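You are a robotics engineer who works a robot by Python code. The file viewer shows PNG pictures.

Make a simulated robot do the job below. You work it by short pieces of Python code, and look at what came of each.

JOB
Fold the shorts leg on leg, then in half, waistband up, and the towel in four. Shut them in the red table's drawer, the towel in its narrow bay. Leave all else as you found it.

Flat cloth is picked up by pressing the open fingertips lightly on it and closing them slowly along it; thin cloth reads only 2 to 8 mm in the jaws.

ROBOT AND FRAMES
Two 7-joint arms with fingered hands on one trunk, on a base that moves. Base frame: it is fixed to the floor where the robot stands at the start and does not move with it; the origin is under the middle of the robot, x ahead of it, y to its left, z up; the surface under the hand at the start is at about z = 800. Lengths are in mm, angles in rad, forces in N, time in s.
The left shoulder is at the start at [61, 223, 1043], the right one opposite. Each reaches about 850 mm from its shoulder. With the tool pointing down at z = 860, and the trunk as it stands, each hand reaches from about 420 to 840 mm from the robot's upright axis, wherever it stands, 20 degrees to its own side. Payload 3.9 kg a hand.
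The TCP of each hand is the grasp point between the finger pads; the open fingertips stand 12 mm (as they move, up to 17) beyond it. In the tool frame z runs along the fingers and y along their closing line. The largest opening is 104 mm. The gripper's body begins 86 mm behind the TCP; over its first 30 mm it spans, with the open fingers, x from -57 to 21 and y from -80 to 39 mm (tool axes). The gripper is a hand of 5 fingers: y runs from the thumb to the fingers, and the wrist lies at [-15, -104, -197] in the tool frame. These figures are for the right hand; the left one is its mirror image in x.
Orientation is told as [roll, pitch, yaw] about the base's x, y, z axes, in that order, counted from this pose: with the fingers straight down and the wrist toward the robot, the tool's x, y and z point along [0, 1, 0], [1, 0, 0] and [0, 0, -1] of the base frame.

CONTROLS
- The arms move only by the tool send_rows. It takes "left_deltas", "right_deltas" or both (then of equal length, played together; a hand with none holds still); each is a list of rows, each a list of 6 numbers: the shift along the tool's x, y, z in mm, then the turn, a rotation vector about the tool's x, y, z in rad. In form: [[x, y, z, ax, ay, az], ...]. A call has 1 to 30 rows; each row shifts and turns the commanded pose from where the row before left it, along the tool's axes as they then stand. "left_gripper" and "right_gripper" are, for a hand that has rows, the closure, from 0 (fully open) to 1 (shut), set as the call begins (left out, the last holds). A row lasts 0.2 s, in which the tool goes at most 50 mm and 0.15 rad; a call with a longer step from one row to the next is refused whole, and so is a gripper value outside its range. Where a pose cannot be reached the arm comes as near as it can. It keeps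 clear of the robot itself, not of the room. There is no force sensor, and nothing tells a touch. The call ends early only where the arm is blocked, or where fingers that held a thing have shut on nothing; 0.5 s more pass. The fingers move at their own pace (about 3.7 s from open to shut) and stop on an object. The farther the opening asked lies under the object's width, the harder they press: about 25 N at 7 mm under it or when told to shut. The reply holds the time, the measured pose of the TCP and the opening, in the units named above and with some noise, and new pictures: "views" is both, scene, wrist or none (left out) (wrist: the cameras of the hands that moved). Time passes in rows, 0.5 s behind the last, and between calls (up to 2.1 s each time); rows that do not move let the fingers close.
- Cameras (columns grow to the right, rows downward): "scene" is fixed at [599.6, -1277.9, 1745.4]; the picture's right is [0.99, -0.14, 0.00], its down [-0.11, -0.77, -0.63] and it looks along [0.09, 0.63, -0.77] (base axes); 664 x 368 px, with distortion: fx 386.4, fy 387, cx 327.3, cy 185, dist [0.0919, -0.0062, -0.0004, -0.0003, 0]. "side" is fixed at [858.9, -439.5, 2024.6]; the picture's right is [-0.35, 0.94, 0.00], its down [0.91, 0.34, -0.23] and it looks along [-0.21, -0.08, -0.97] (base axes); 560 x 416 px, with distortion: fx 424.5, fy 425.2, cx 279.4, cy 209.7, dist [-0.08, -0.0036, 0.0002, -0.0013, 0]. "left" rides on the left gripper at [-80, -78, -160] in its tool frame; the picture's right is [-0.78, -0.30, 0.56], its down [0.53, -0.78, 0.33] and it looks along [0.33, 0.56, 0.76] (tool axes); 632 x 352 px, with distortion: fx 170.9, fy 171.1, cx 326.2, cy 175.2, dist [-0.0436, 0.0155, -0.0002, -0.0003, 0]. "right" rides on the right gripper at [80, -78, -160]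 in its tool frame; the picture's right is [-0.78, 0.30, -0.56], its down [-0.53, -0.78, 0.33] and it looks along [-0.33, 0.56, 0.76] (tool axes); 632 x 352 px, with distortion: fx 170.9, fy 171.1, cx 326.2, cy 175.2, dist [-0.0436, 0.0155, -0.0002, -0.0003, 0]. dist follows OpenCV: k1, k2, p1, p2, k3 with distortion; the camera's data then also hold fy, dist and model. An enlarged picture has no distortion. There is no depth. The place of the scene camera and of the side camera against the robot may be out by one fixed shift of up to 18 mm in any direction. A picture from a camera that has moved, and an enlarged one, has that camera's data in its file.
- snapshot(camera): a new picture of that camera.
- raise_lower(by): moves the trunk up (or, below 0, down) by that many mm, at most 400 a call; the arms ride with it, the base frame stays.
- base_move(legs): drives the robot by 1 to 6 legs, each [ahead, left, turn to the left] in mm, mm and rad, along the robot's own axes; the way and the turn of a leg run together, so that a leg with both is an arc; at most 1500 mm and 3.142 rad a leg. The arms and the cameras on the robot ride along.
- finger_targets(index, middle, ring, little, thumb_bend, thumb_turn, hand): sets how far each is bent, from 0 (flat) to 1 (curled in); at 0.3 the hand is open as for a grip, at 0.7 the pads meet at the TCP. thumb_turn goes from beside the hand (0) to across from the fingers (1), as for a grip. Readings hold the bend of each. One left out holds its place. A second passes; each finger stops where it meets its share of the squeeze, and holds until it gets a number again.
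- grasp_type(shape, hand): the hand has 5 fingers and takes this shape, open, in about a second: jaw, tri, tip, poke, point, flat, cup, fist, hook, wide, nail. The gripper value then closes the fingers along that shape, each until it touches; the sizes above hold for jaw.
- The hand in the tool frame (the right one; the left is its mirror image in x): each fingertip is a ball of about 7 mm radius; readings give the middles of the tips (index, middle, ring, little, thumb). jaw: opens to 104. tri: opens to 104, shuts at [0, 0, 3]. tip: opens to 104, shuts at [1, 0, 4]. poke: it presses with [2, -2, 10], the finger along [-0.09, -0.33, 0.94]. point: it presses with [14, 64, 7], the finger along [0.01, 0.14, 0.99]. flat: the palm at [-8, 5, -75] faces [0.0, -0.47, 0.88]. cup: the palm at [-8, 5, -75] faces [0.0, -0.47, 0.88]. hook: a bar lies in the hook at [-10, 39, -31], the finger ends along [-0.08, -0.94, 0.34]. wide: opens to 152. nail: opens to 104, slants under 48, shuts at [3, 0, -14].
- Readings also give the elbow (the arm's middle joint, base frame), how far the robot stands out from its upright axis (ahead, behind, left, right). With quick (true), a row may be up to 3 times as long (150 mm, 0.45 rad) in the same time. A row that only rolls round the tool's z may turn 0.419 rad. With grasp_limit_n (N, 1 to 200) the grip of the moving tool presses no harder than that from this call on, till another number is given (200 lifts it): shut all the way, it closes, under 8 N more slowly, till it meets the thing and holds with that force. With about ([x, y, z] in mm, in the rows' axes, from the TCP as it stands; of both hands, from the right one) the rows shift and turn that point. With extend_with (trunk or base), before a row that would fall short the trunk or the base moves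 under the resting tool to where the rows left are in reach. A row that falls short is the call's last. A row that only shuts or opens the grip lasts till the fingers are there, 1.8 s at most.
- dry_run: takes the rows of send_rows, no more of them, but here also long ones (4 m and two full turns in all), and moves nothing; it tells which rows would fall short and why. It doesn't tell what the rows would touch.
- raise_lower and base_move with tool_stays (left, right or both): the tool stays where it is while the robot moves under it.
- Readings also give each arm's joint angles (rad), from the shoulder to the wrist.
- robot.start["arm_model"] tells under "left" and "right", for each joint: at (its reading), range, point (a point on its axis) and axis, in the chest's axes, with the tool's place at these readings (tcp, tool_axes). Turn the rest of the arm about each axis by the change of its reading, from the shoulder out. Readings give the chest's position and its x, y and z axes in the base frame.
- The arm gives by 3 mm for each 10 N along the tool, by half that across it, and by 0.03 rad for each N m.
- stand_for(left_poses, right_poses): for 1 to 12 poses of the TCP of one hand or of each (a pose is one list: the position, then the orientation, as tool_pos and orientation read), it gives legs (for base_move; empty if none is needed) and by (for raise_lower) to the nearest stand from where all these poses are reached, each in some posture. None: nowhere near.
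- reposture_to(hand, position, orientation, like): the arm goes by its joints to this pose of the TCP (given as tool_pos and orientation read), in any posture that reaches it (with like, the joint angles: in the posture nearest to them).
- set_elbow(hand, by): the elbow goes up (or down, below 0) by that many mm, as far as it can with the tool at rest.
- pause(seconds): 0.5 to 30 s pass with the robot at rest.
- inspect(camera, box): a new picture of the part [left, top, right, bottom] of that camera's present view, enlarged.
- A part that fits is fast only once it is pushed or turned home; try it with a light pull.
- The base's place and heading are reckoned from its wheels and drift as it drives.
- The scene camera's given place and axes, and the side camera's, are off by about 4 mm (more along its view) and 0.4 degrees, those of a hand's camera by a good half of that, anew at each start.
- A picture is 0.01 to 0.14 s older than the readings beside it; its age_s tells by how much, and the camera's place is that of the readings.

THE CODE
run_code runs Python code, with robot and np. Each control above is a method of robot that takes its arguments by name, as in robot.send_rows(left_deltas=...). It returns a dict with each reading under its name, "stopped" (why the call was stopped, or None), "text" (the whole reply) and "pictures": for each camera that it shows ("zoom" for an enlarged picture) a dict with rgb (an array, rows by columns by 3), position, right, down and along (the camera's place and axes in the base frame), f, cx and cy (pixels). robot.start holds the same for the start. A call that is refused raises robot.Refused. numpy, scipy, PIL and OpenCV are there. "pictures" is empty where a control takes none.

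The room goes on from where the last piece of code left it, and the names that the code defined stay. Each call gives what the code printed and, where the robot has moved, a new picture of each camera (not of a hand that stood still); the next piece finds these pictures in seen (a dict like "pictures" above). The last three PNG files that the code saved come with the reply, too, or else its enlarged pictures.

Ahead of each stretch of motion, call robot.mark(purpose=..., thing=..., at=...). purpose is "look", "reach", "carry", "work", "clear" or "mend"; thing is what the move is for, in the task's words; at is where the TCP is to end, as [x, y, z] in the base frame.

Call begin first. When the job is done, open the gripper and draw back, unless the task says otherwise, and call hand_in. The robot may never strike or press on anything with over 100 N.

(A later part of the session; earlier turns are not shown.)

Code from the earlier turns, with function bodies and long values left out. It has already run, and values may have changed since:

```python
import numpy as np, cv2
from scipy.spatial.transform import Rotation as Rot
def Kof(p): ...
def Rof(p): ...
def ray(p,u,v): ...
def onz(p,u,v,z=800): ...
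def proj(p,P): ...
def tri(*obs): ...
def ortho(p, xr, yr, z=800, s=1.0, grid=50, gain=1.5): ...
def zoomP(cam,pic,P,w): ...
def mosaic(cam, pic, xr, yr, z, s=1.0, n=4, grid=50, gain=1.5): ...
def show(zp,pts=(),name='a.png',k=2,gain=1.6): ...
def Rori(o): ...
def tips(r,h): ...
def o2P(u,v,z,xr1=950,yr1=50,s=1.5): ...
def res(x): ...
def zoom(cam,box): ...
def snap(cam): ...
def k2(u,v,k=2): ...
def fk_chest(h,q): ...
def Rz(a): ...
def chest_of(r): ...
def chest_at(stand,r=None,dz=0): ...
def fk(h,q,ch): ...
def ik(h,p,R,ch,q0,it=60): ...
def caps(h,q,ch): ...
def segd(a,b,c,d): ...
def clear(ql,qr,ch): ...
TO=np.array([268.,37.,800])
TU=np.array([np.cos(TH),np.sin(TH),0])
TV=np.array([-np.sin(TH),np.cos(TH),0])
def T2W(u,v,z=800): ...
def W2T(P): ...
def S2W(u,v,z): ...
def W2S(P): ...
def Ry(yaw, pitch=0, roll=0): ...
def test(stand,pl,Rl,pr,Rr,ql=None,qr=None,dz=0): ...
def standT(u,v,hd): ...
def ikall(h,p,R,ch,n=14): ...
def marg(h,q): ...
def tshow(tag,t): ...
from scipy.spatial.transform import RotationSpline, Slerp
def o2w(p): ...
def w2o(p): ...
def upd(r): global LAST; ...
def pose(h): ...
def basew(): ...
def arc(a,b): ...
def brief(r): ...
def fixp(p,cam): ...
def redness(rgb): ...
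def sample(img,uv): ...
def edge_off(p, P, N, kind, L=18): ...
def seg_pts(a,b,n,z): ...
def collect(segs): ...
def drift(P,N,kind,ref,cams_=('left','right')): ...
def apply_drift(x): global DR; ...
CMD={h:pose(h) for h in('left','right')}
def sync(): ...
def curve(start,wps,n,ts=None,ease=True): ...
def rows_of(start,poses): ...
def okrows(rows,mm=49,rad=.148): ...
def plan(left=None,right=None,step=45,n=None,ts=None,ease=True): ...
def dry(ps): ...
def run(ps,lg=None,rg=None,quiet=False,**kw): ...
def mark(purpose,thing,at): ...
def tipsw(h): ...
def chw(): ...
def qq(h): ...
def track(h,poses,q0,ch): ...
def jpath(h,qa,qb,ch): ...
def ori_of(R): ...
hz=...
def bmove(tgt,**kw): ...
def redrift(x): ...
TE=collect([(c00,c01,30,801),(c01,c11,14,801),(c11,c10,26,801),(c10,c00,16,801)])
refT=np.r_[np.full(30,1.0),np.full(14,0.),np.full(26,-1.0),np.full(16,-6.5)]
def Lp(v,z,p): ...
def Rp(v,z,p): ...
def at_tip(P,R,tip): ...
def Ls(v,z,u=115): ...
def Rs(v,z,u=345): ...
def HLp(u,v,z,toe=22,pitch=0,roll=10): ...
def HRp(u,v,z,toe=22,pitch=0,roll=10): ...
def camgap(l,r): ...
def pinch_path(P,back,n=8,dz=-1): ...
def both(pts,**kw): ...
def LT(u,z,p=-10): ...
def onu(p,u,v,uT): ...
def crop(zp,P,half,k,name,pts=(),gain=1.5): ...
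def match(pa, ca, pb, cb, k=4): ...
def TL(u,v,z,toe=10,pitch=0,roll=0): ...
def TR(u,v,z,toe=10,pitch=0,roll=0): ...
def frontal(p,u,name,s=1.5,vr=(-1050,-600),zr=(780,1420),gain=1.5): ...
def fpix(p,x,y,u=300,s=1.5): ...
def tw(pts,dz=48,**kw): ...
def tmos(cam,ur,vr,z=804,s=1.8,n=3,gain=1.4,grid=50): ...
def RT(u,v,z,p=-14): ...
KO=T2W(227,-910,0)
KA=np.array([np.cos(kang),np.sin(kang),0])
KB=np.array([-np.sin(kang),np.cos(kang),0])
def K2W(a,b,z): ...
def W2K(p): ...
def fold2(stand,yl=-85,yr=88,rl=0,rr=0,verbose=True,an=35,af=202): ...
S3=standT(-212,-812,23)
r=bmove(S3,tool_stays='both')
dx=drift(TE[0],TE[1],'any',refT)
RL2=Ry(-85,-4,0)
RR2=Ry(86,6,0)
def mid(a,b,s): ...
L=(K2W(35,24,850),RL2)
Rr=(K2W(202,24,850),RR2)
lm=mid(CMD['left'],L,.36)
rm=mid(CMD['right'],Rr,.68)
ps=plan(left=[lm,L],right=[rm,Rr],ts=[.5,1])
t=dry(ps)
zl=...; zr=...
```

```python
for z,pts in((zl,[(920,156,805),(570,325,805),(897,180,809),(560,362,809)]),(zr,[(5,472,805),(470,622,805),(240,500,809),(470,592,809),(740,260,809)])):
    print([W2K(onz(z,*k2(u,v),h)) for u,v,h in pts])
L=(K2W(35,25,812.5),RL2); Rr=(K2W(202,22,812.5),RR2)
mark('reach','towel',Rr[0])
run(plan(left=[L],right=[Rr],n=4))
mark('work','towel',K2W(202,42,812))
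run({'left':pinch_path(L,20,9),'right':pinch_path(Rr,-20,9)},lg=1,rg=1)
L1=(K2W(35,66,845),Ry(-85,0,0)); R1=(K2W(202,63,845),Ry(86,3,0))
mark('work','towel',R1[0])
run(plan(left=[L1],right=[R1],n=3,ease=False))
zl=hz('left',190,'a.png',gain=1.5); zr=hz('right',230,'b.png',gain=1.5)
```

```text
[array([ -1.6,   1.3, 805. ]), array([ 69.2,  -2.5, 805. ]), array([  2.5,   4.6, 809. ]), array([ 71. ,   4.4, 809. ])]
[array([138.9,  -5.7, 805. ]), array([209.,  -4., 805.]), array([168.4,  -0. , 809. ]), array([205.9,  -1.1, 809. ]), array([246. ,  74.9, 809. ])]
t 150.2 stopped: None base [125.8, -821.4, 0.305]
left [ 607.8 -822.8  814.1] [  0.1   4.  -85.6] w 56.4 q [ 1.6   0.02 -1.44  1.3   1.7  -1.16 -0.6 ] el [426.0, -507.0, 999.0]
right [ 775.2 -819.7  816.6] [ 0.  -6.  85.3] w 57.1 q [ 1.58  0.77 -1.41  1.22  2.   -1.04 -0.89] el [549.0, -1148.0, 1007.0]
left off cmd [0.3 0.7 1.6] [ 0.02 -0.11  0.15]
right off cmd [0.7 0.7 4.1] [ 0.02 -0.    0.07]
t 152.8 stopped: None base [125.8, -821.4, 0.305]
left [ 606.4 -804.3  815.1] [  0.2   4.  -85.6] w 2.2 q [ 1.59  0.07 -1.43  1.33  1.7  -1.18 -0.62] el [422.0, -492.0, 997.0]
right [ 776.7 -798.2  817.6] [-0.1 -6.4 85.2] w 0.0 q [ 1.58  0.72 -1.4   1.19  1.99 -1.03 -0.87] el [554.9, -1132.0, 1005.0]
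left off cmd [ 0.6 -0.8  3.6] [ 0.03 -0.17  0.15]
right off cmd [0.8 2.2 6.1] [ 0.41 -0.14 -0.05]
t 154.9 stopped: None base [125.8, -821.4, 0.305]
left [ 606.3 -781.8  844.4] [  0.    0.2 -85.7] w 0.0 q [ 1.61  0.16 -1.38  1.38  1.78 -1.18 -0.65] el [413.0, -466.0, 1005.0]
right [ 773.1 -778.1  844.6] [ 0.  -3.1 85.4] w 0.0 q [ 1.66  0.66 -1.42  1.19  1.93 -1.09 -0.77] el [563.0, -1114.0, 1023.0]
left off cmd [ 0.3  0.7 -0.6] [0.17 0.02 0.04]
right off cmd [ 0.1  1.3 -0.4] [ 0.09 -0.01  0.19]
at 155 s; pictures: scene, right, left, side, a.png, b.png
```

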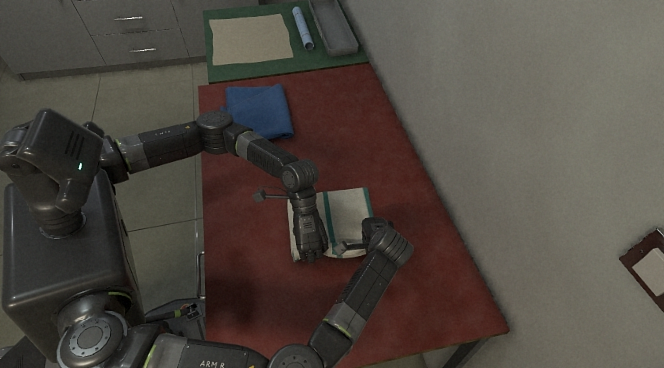

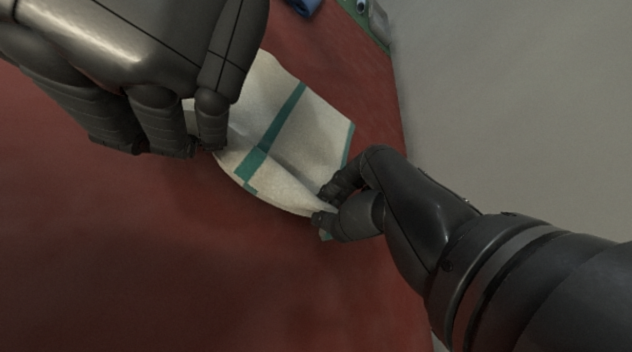

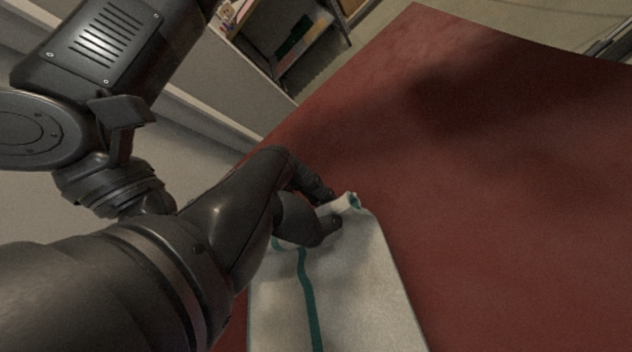

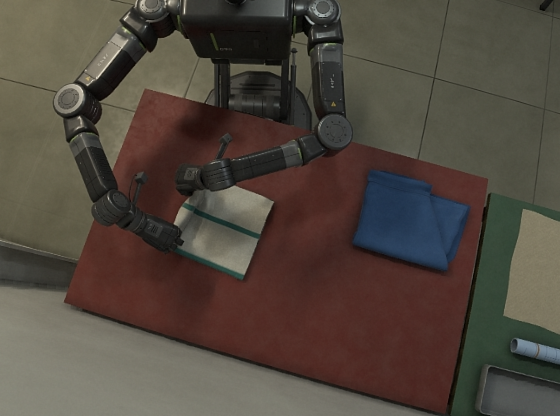

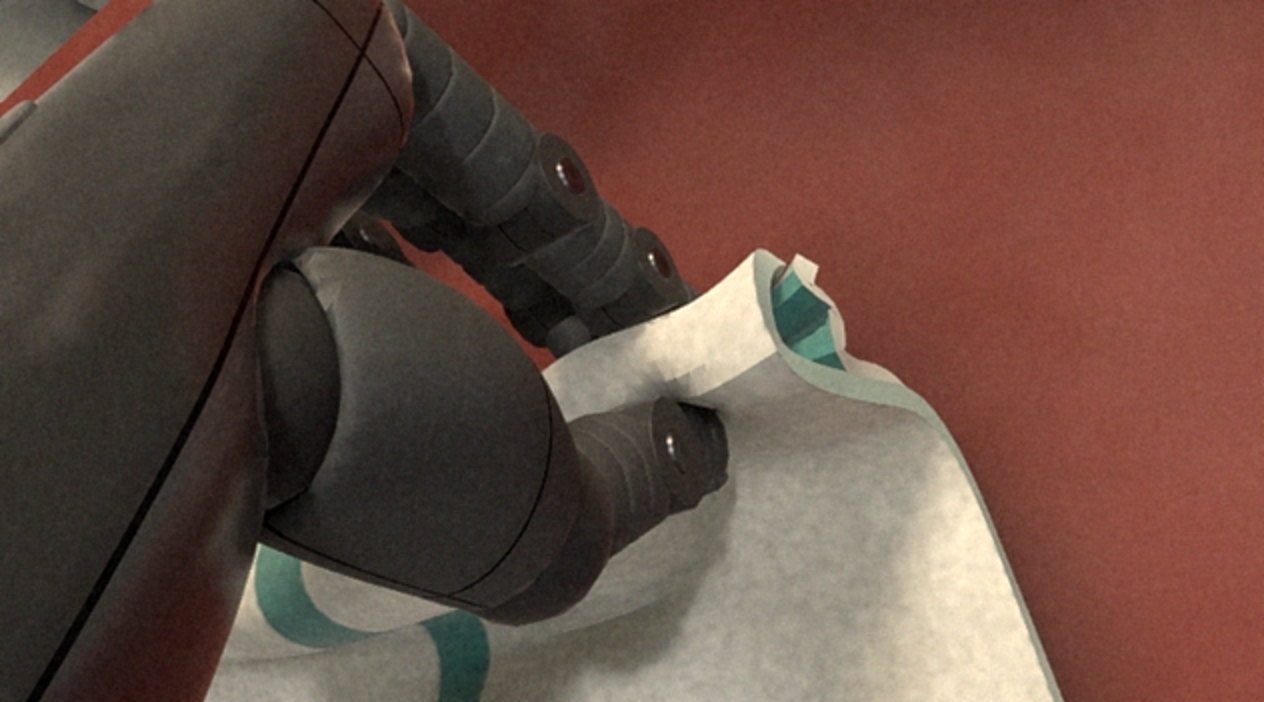

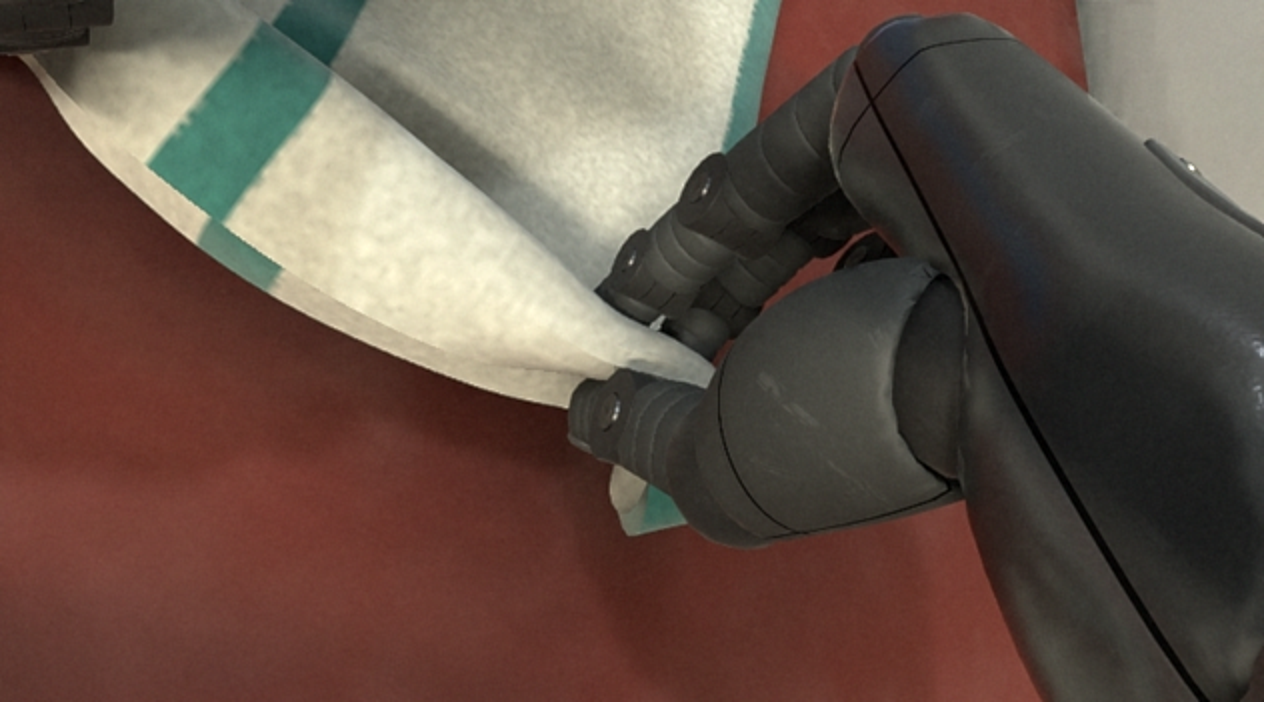

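```python
def kmos(cam,ar,br,z=808,s=2.5,n=3,gain=1.3,grid=25):
    global TO,TU,TV
    sv=(TO,TU,TV); TO,TU,TV=KO.copy(),KA,KB
    try: return tmos(cam,ar,br,z=z,s=s,n=n,gain=gain,grid=grid)
    finally: TO,TU,TV=sv
kmos('side',(-40,290),(-20,340)).save('a.png')
kmos('right',(-40,290),(-20,340)).save('b.png')
```

```text
at 155 s; pictures: a.png, b.png
```

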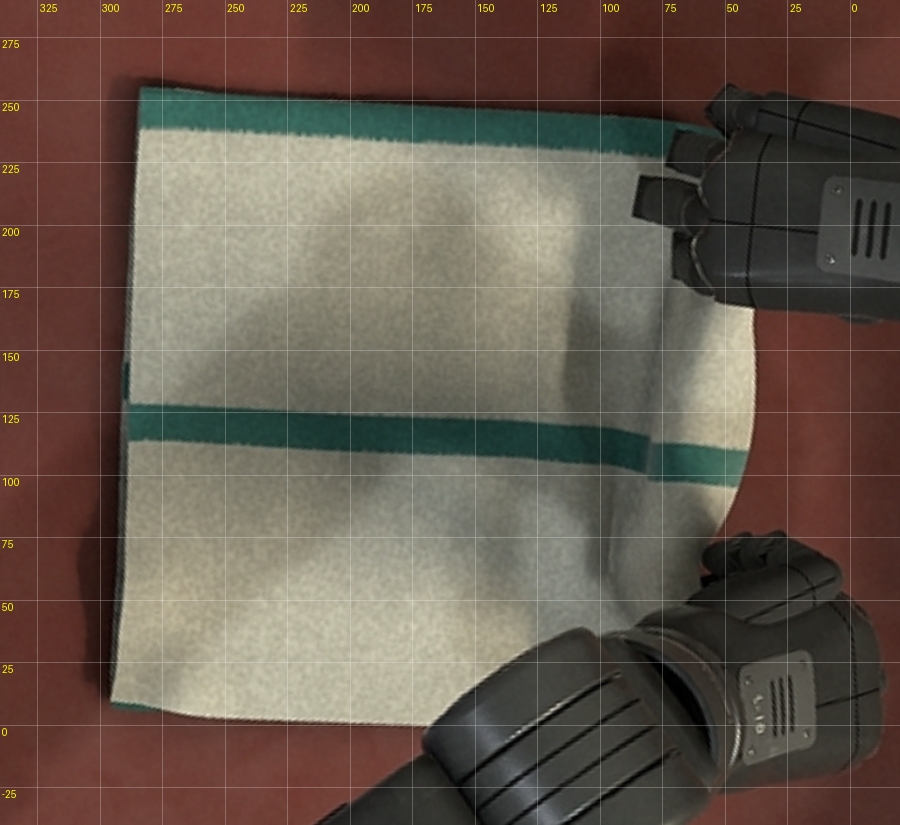

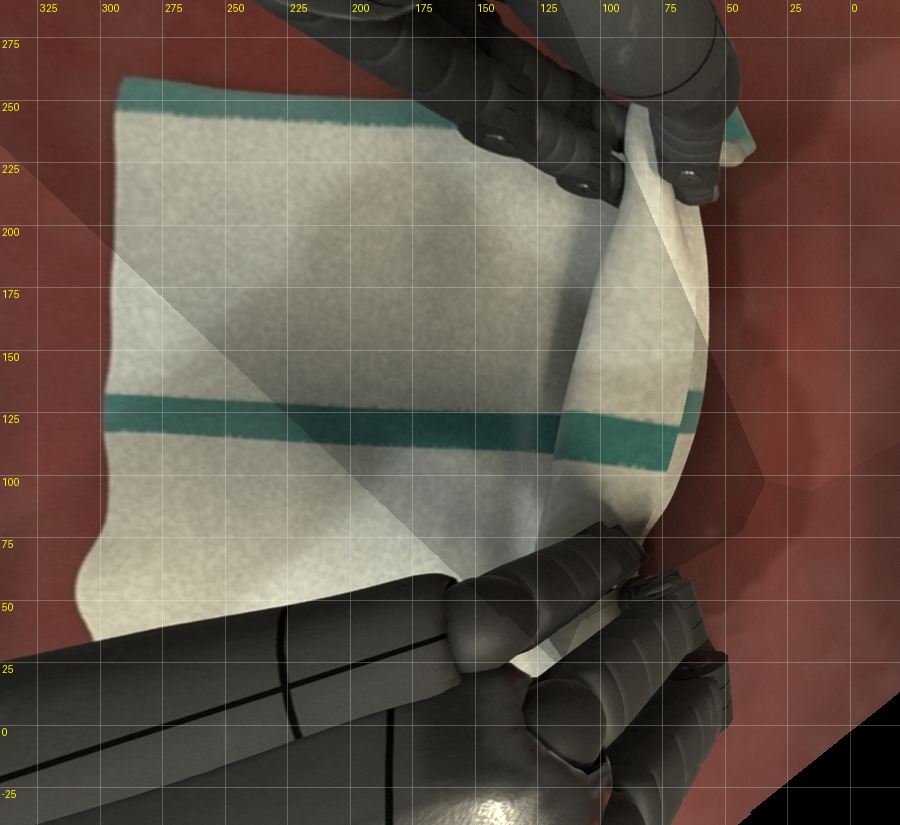

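```python
LW=[(K2W(37,110,886),Ry(-86,0,0)),(K2W(39,152,903),Ry(-86,0,0)),(K2W(41,196,874),Ry(-87,0,0)),(K2W(42,233,838),Ry(-87,0,0))]
RW=[(K2W(204,106,886),Ry(85,0,-1)),(K2W(206,147,903),Ry(85,0,-2)),(K2W(208,190,874),Ry(84,0,-4)),(K2W(209,227,838),Ry(84,0,-5))]
ps=plan(left=LW,right=RW,n=12); t=dry(ps)
if 'every row' in t:
    mark('work','towel',RW[-1][0]); run(ps)
    kmos('side',(-40,290),(90,340),z=815).save('c.png')
    zl=hz('left',230,'a.png',gain=1.5); zr=hz('right',260,'b.png',gain=1.5)
```

```text
12 rows: every row is in reach
left fingertips at the last pose, as now bent (base frame): [[611.0, -628.0, 833.0], [626.0, -628.0, 831.0], [644.0, -624.0, 836.0], [659.0, -625.0, 849.0], [616.0, -607.0, 834.0]]
right fingertips at the last pose, as now bent (base frame): [[778.0, -618.0, 833.0], [794.0, -621.0, 835.0], [809.0, -629.0, 839.0], [824.0, -629.0, 854.0], [780.0, -639.0, 834.0]]
t 158.5 stopped: None base [125.8, -821.4, 0.307]
left [ 607.  -614.5  836.7] [ -0.1  -0.1 -87.6] w 0.0 q [ 1.55  0.46 -1.28  1.36  1.89 -1.37 -1.  ] el [358.0, -381.0, 992.0]
right [ 774.1 -613.6  838.1] [-5.   0.2 83.4] w 0.0 q [ 1.72  0.2  -1.53  0.84  1.81 -0.98 -0.62] el [573.0, -964.0, 1037.0]
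left off cmd [ 0.1  0.8 -1.3] [-0.12  0.11  0.15]
right off cmd [0.1 1.6 0.1] [-0.17  0.03  0.18]
at 159 s; pictures: scene, right, left, side, c.png, a.png, b.png
```

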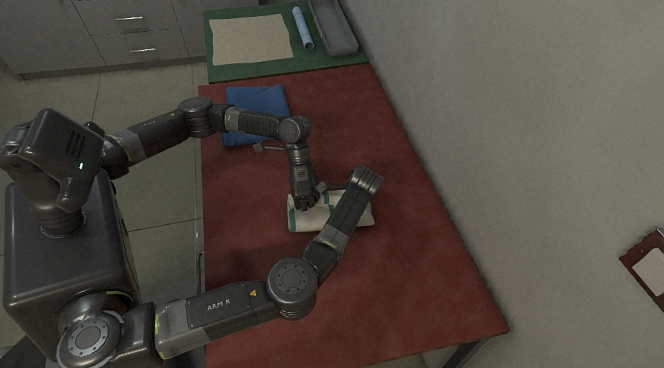

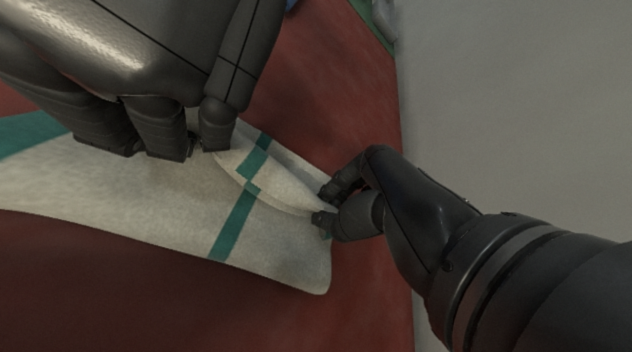

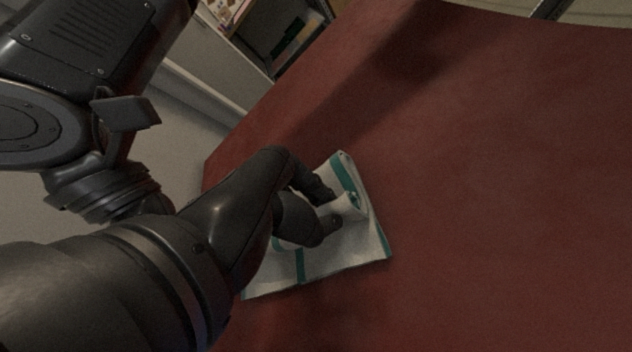

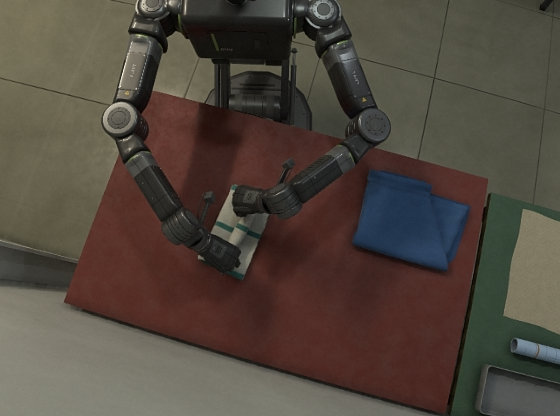

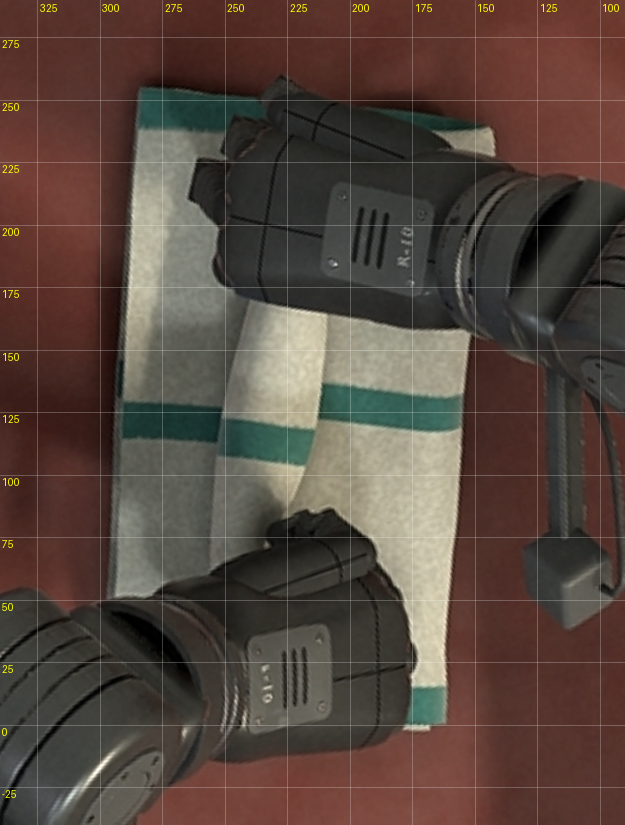

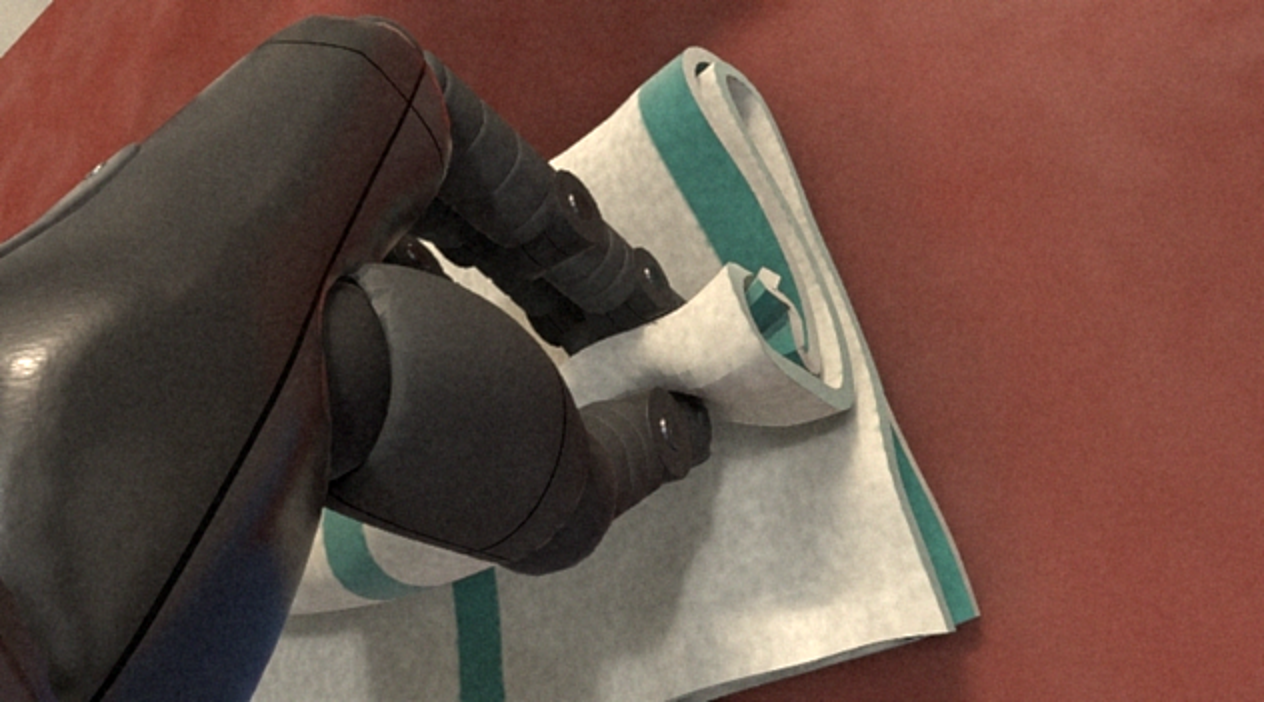

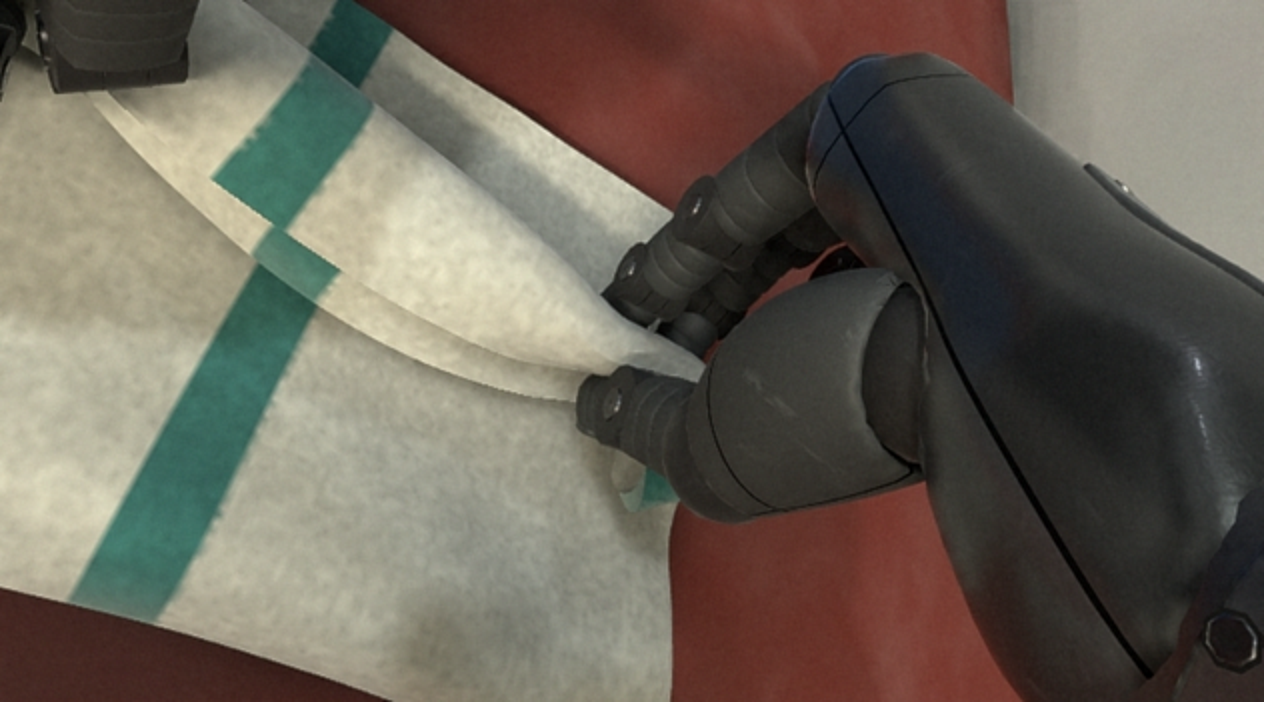

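```python
LW=[(K2W(42,226,840),Ry(-87,0,0)),(K2W(42,219,834),Ry(-87,0,0))]
RW=[(K2W(210,223,840),Ry(84,0,-4)),(K2W(210,219,834),Ry(84,0,-3))]
mark('work','towel',RW[-1][0]); run(plan(left=LW,right=RW,n=4))
kmos('side',(-40,290),(90,340),z=815).save('c.png')
zl=hz('left',230,'a.png',gain=1.5); zr=hz('right',260,'b.png',gain=1.5)
```

```text
t 159.8 stopped: None base [125.8, -821.4, 0.307]
left [ 607.9 -629.   833.8] [ -0.1  -0.1 -87.6] w 0.0 q [ 1.55  0.44 -1.28  1.37  1.88 -1.35 -0.97] el [363.0, -387.0, 989.0]
right [ 775.3 -621.5  835. ] [-3.1  0.  83.4] w 0.0 q [ 1.71  0.21 -1.51  0.82  1.83 -1.01 -0.65] el [574.0, -967.0, 1033.0]
left off cmd [ 0.5  0.4 -0.2] [-0.12  0.11  0.15]
right off cmd [-0.   1.7  1. ] [-0.01 -0.09  0.18]
at 160 s; pictures: scene, right, left, side, c.png, a.png, b.png
```

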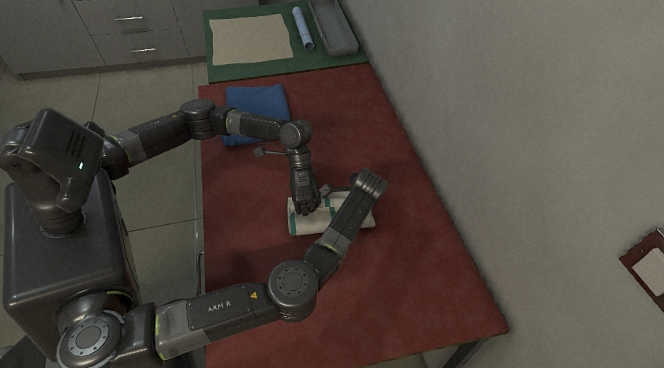

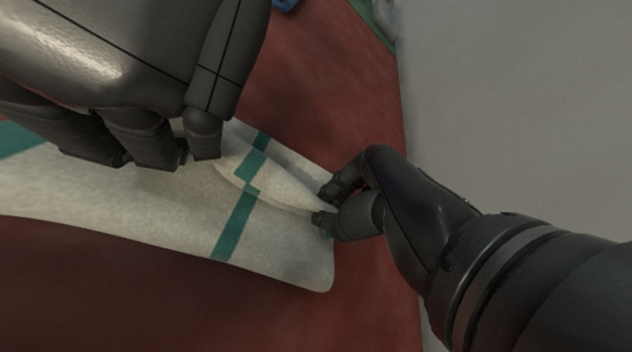

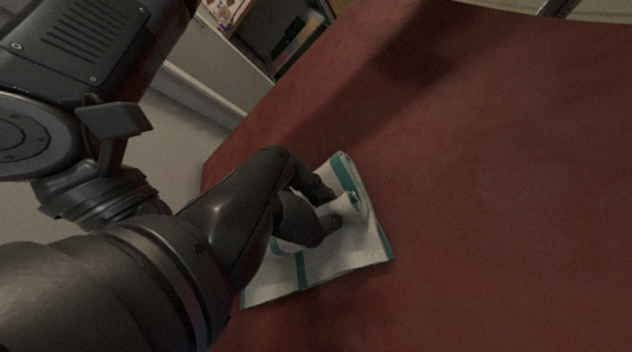

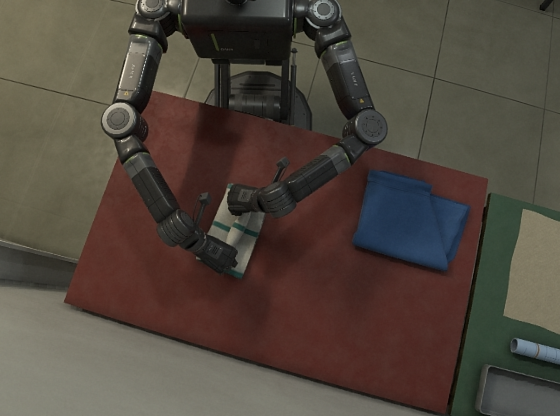

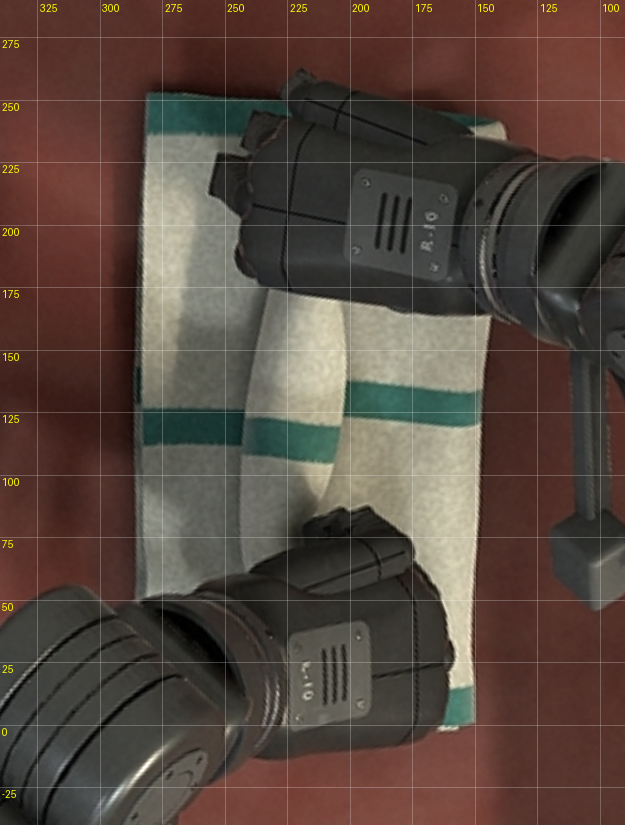

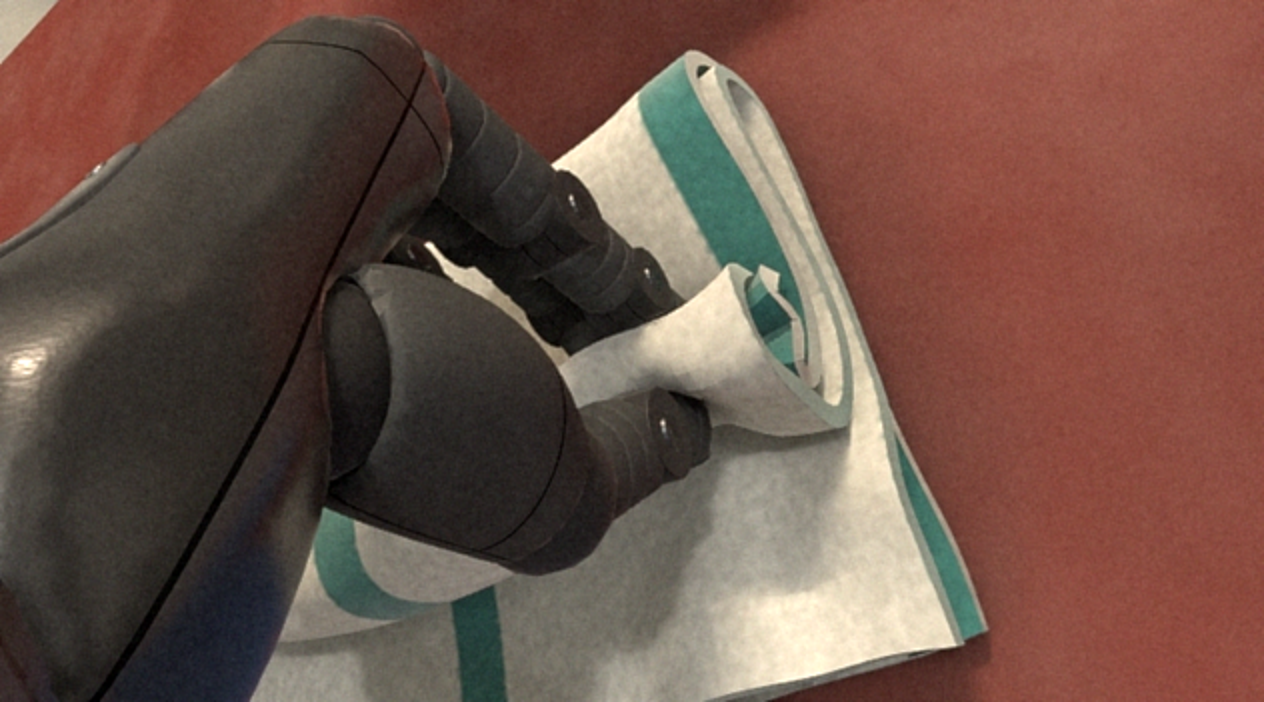

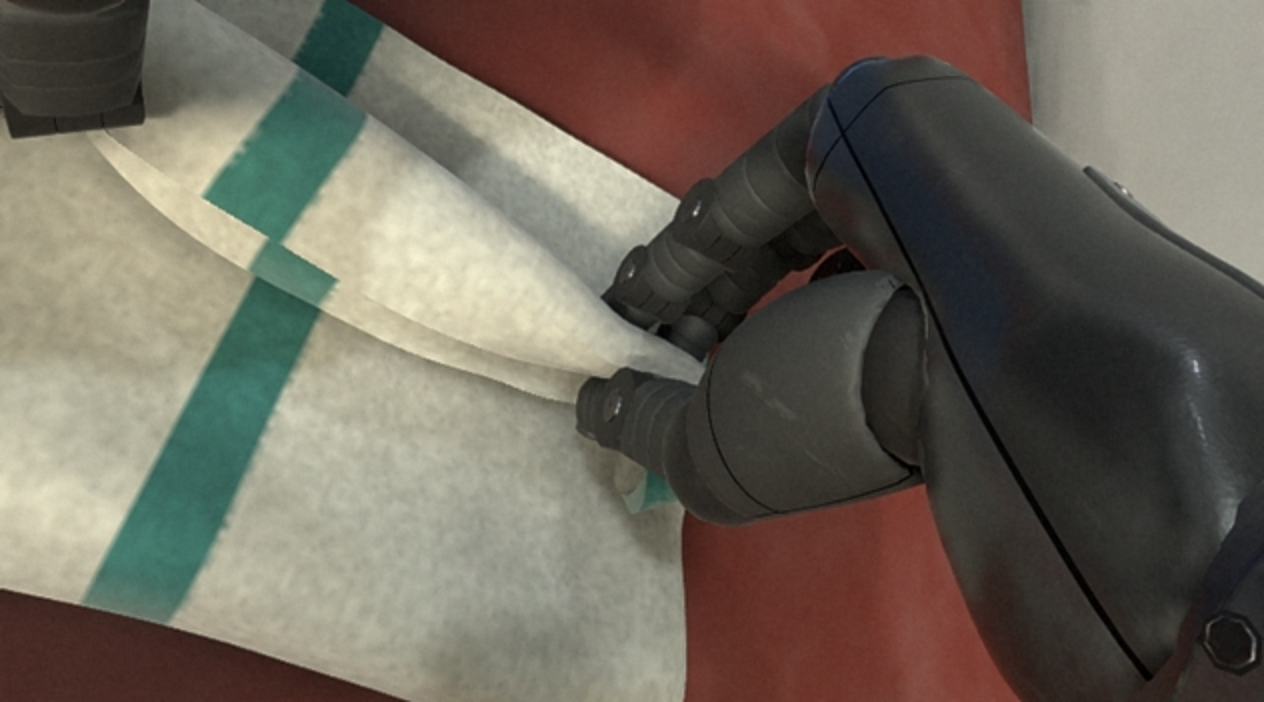

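```python
L=(K2W(42,229,838.5),Ry(-87,-12,0)); Rr=(K2W(210,229,837.5),Ry(85,12,0))
ps=plan(left=[L],right=[Rr],n=9,ease=False)
mark('work','towel',Rr[0]); run(ps,lg=.45,rg=.45)
print([W2K(p) for p in tipsw('left')],[W2K(p) for p in tipsw('right')])
kmos('side',(-40,290),(90,340),z=815).save('c.png')
zl=hz('left',230,'a.png',gain=1.5); zr=hz('right',260,'b.png',gain=1.5)
```

```text
t 162.8 stopped: None base [125.8, -821.4, 0.305]
left [ 607.3 -619.1  837.4] [  0.1  12.  -87.7] w 57.1 q [ 1.64  0.39 -1.38  1.38  1.78 -1.42 -0.87] el [376.0, -399.1, 1017.0]
right [ 775.4 -612.7  837.9] [  0.  -12.1  84.3] w 57.6 q [ 1.61  0.28 -1.37  0.87  1.92 -0.92 -0.77] el [574.0, -991.0, 1005.0]
left off cmd [ 0.3  0.3 -1.1] [-0.02 -0.11  0.02]
right off cmd [0.4 0.5 0.4] [ 0.09 -0.01  0.04]
[array([ 36.9, 194.1, 826.1]), array([ 53.9, 194.9, 825.4]), array([ 69.5, 194.7, 829.8]), array([ 86. , 189.7, 841.6]), array([ 41.5, 266.2, 842.1])] [array([209.2, 266. , 841.3]), array([225.2, 262.3, 841.6]), array([241.5, 260.7, 845. ]), array([257.1, 258.5, 857.9]), array([206.1, 194.2, 827.4])]
at 163 s; pictures: scene, right, left, side, c.png, a.png, b.png
```

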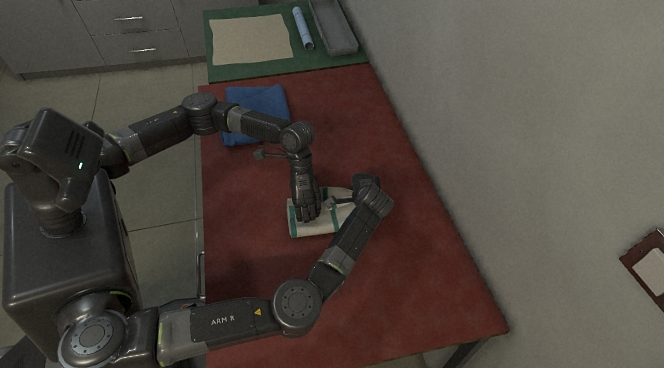

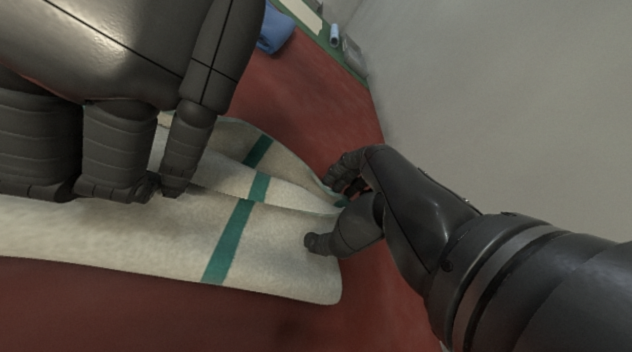

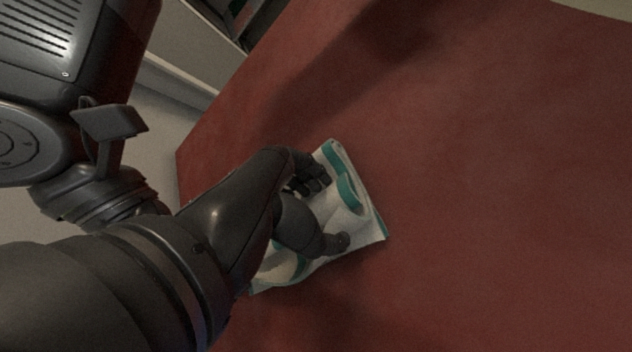

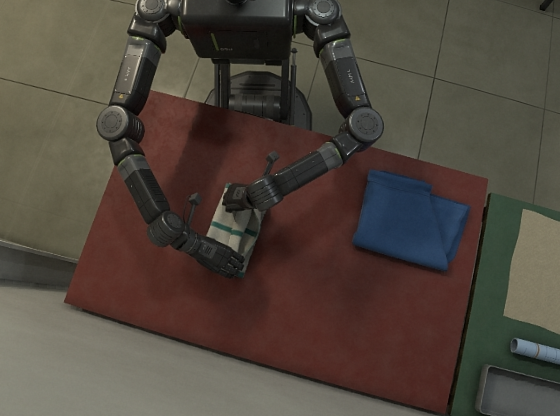

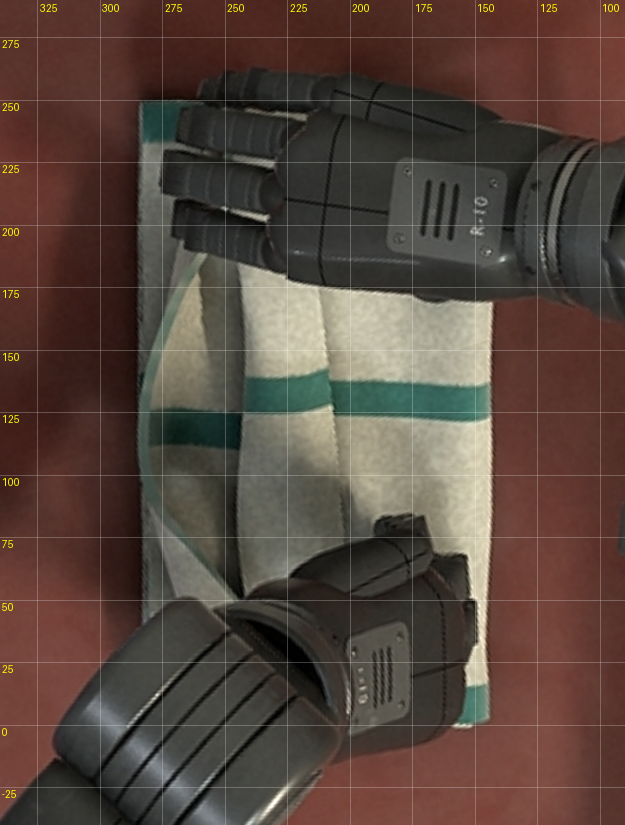

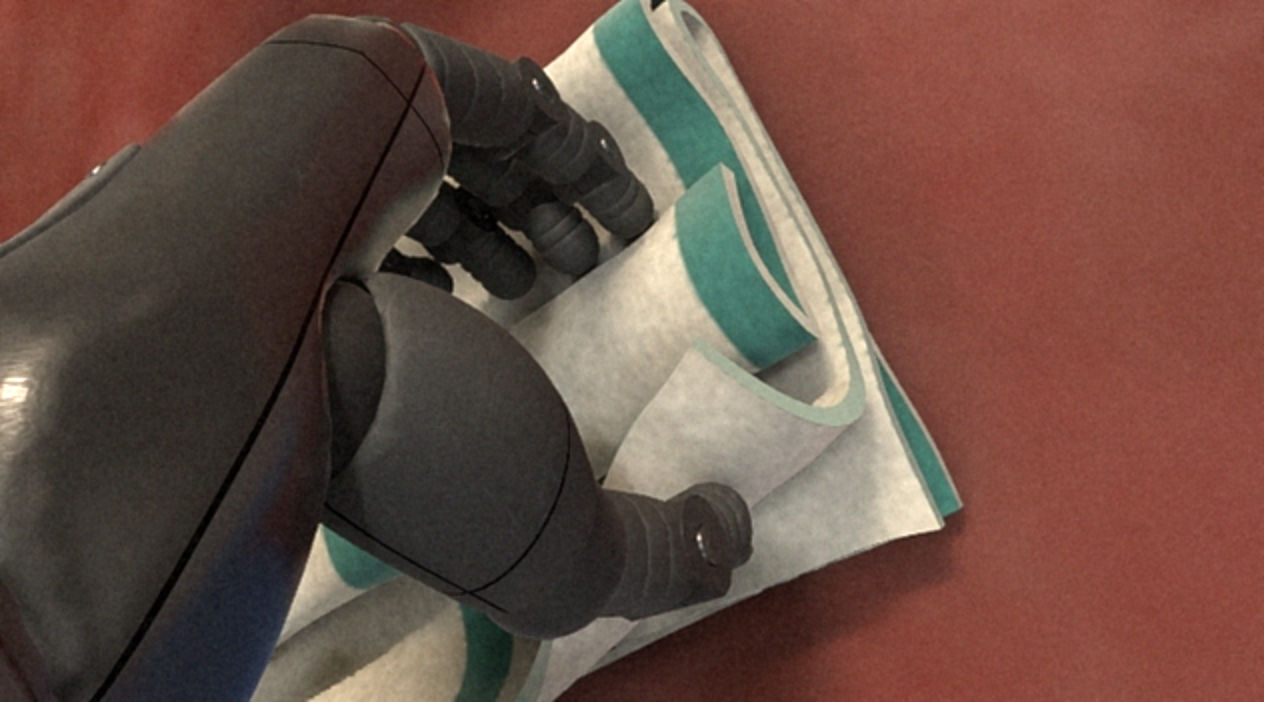

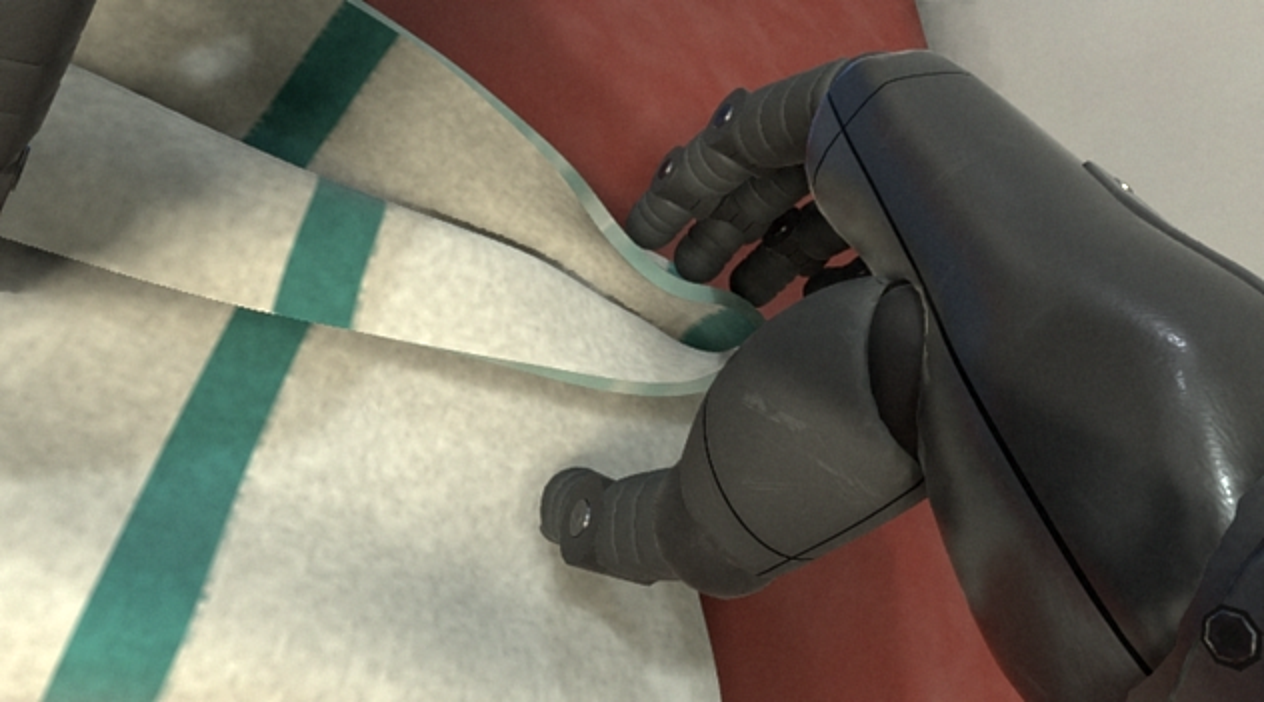

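```python
RLs=Ry(-87,-12,0); RRs=Ry(85,12,0)
LW=[(K2W(42,240,837.5),RLs),(K2W(42,285,837.5),RLs),(K2W(42,318,839),RLs),(K2W(38,335,875),RLs)]
RW=[(K2W(208,240,835.5),RRs),(K2W(206,285,835.5),RRs),(K2W(204,316,837),RRs),(K2W(196,325,875),Ry(82,14,-3))]
ps=plan(left=LW,right=RW,n=10); t=dry(ps)
if 'every row' in t:
    mark('work','towel',RW[-1][0]); run(ps)
    kmos('side',(-40,290),(90,380),z=815).save('c.png')
    zl=zoomP('left',snap('left'),K2W(60,230,815),260); show(zl,(),'a.png',gain=1.5); zr=zoomP('right',snap('right'),K2W(160,250,815),300); show(zr,(),'b.png',gain=1.5)
```

```text
10 rows: every row is in reach
left fingertips at the last pose, as now bent (base frame): [[604.0, -557.0, 862.0], [621.0, -556.0, 862.0], [637.0, -557.0, 866.0], [653.0, -560.0, 878.0], [607.0, -486.0, 879.0]]
right fingertips at the last pose, as now bent (base frame): [[767.0, -492.0, 880.0], [784.0, -495.0, 880.0], [799.0, -498.0, 885.0], [814.0, -502.0, 898.0], [762.0, -563.0, 863.0]]
t 166.4 stopped: None base [125.8, -821.4, 0.305]
left [ 599.2 -513.5  873.6] [  0.1  12.  -87.7] w 56.6 q [ 1.69  0.56 -1.32  1.32  1.85 -1.56 -1.06] el [340.0, -357.0, 1033.0]
right [ 757.2 -516.5  875.3] [ -3.1 -14.   81.3] w 57.1 q [ 1.7   0.06 -1.46  0.74  1.87 -0.8  -0.61] el [562.0, -919.0, 1033.0]
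left off cmd [ 0.1  0.1 -1.4] [-0.02 -0.11  0.02]
right off cmd [-0.2  1.3  0.3] [-0.03 -0.09  0.04]
at 166 s; pictures: scene, right, left, side, c.png, a.png, b.png
```

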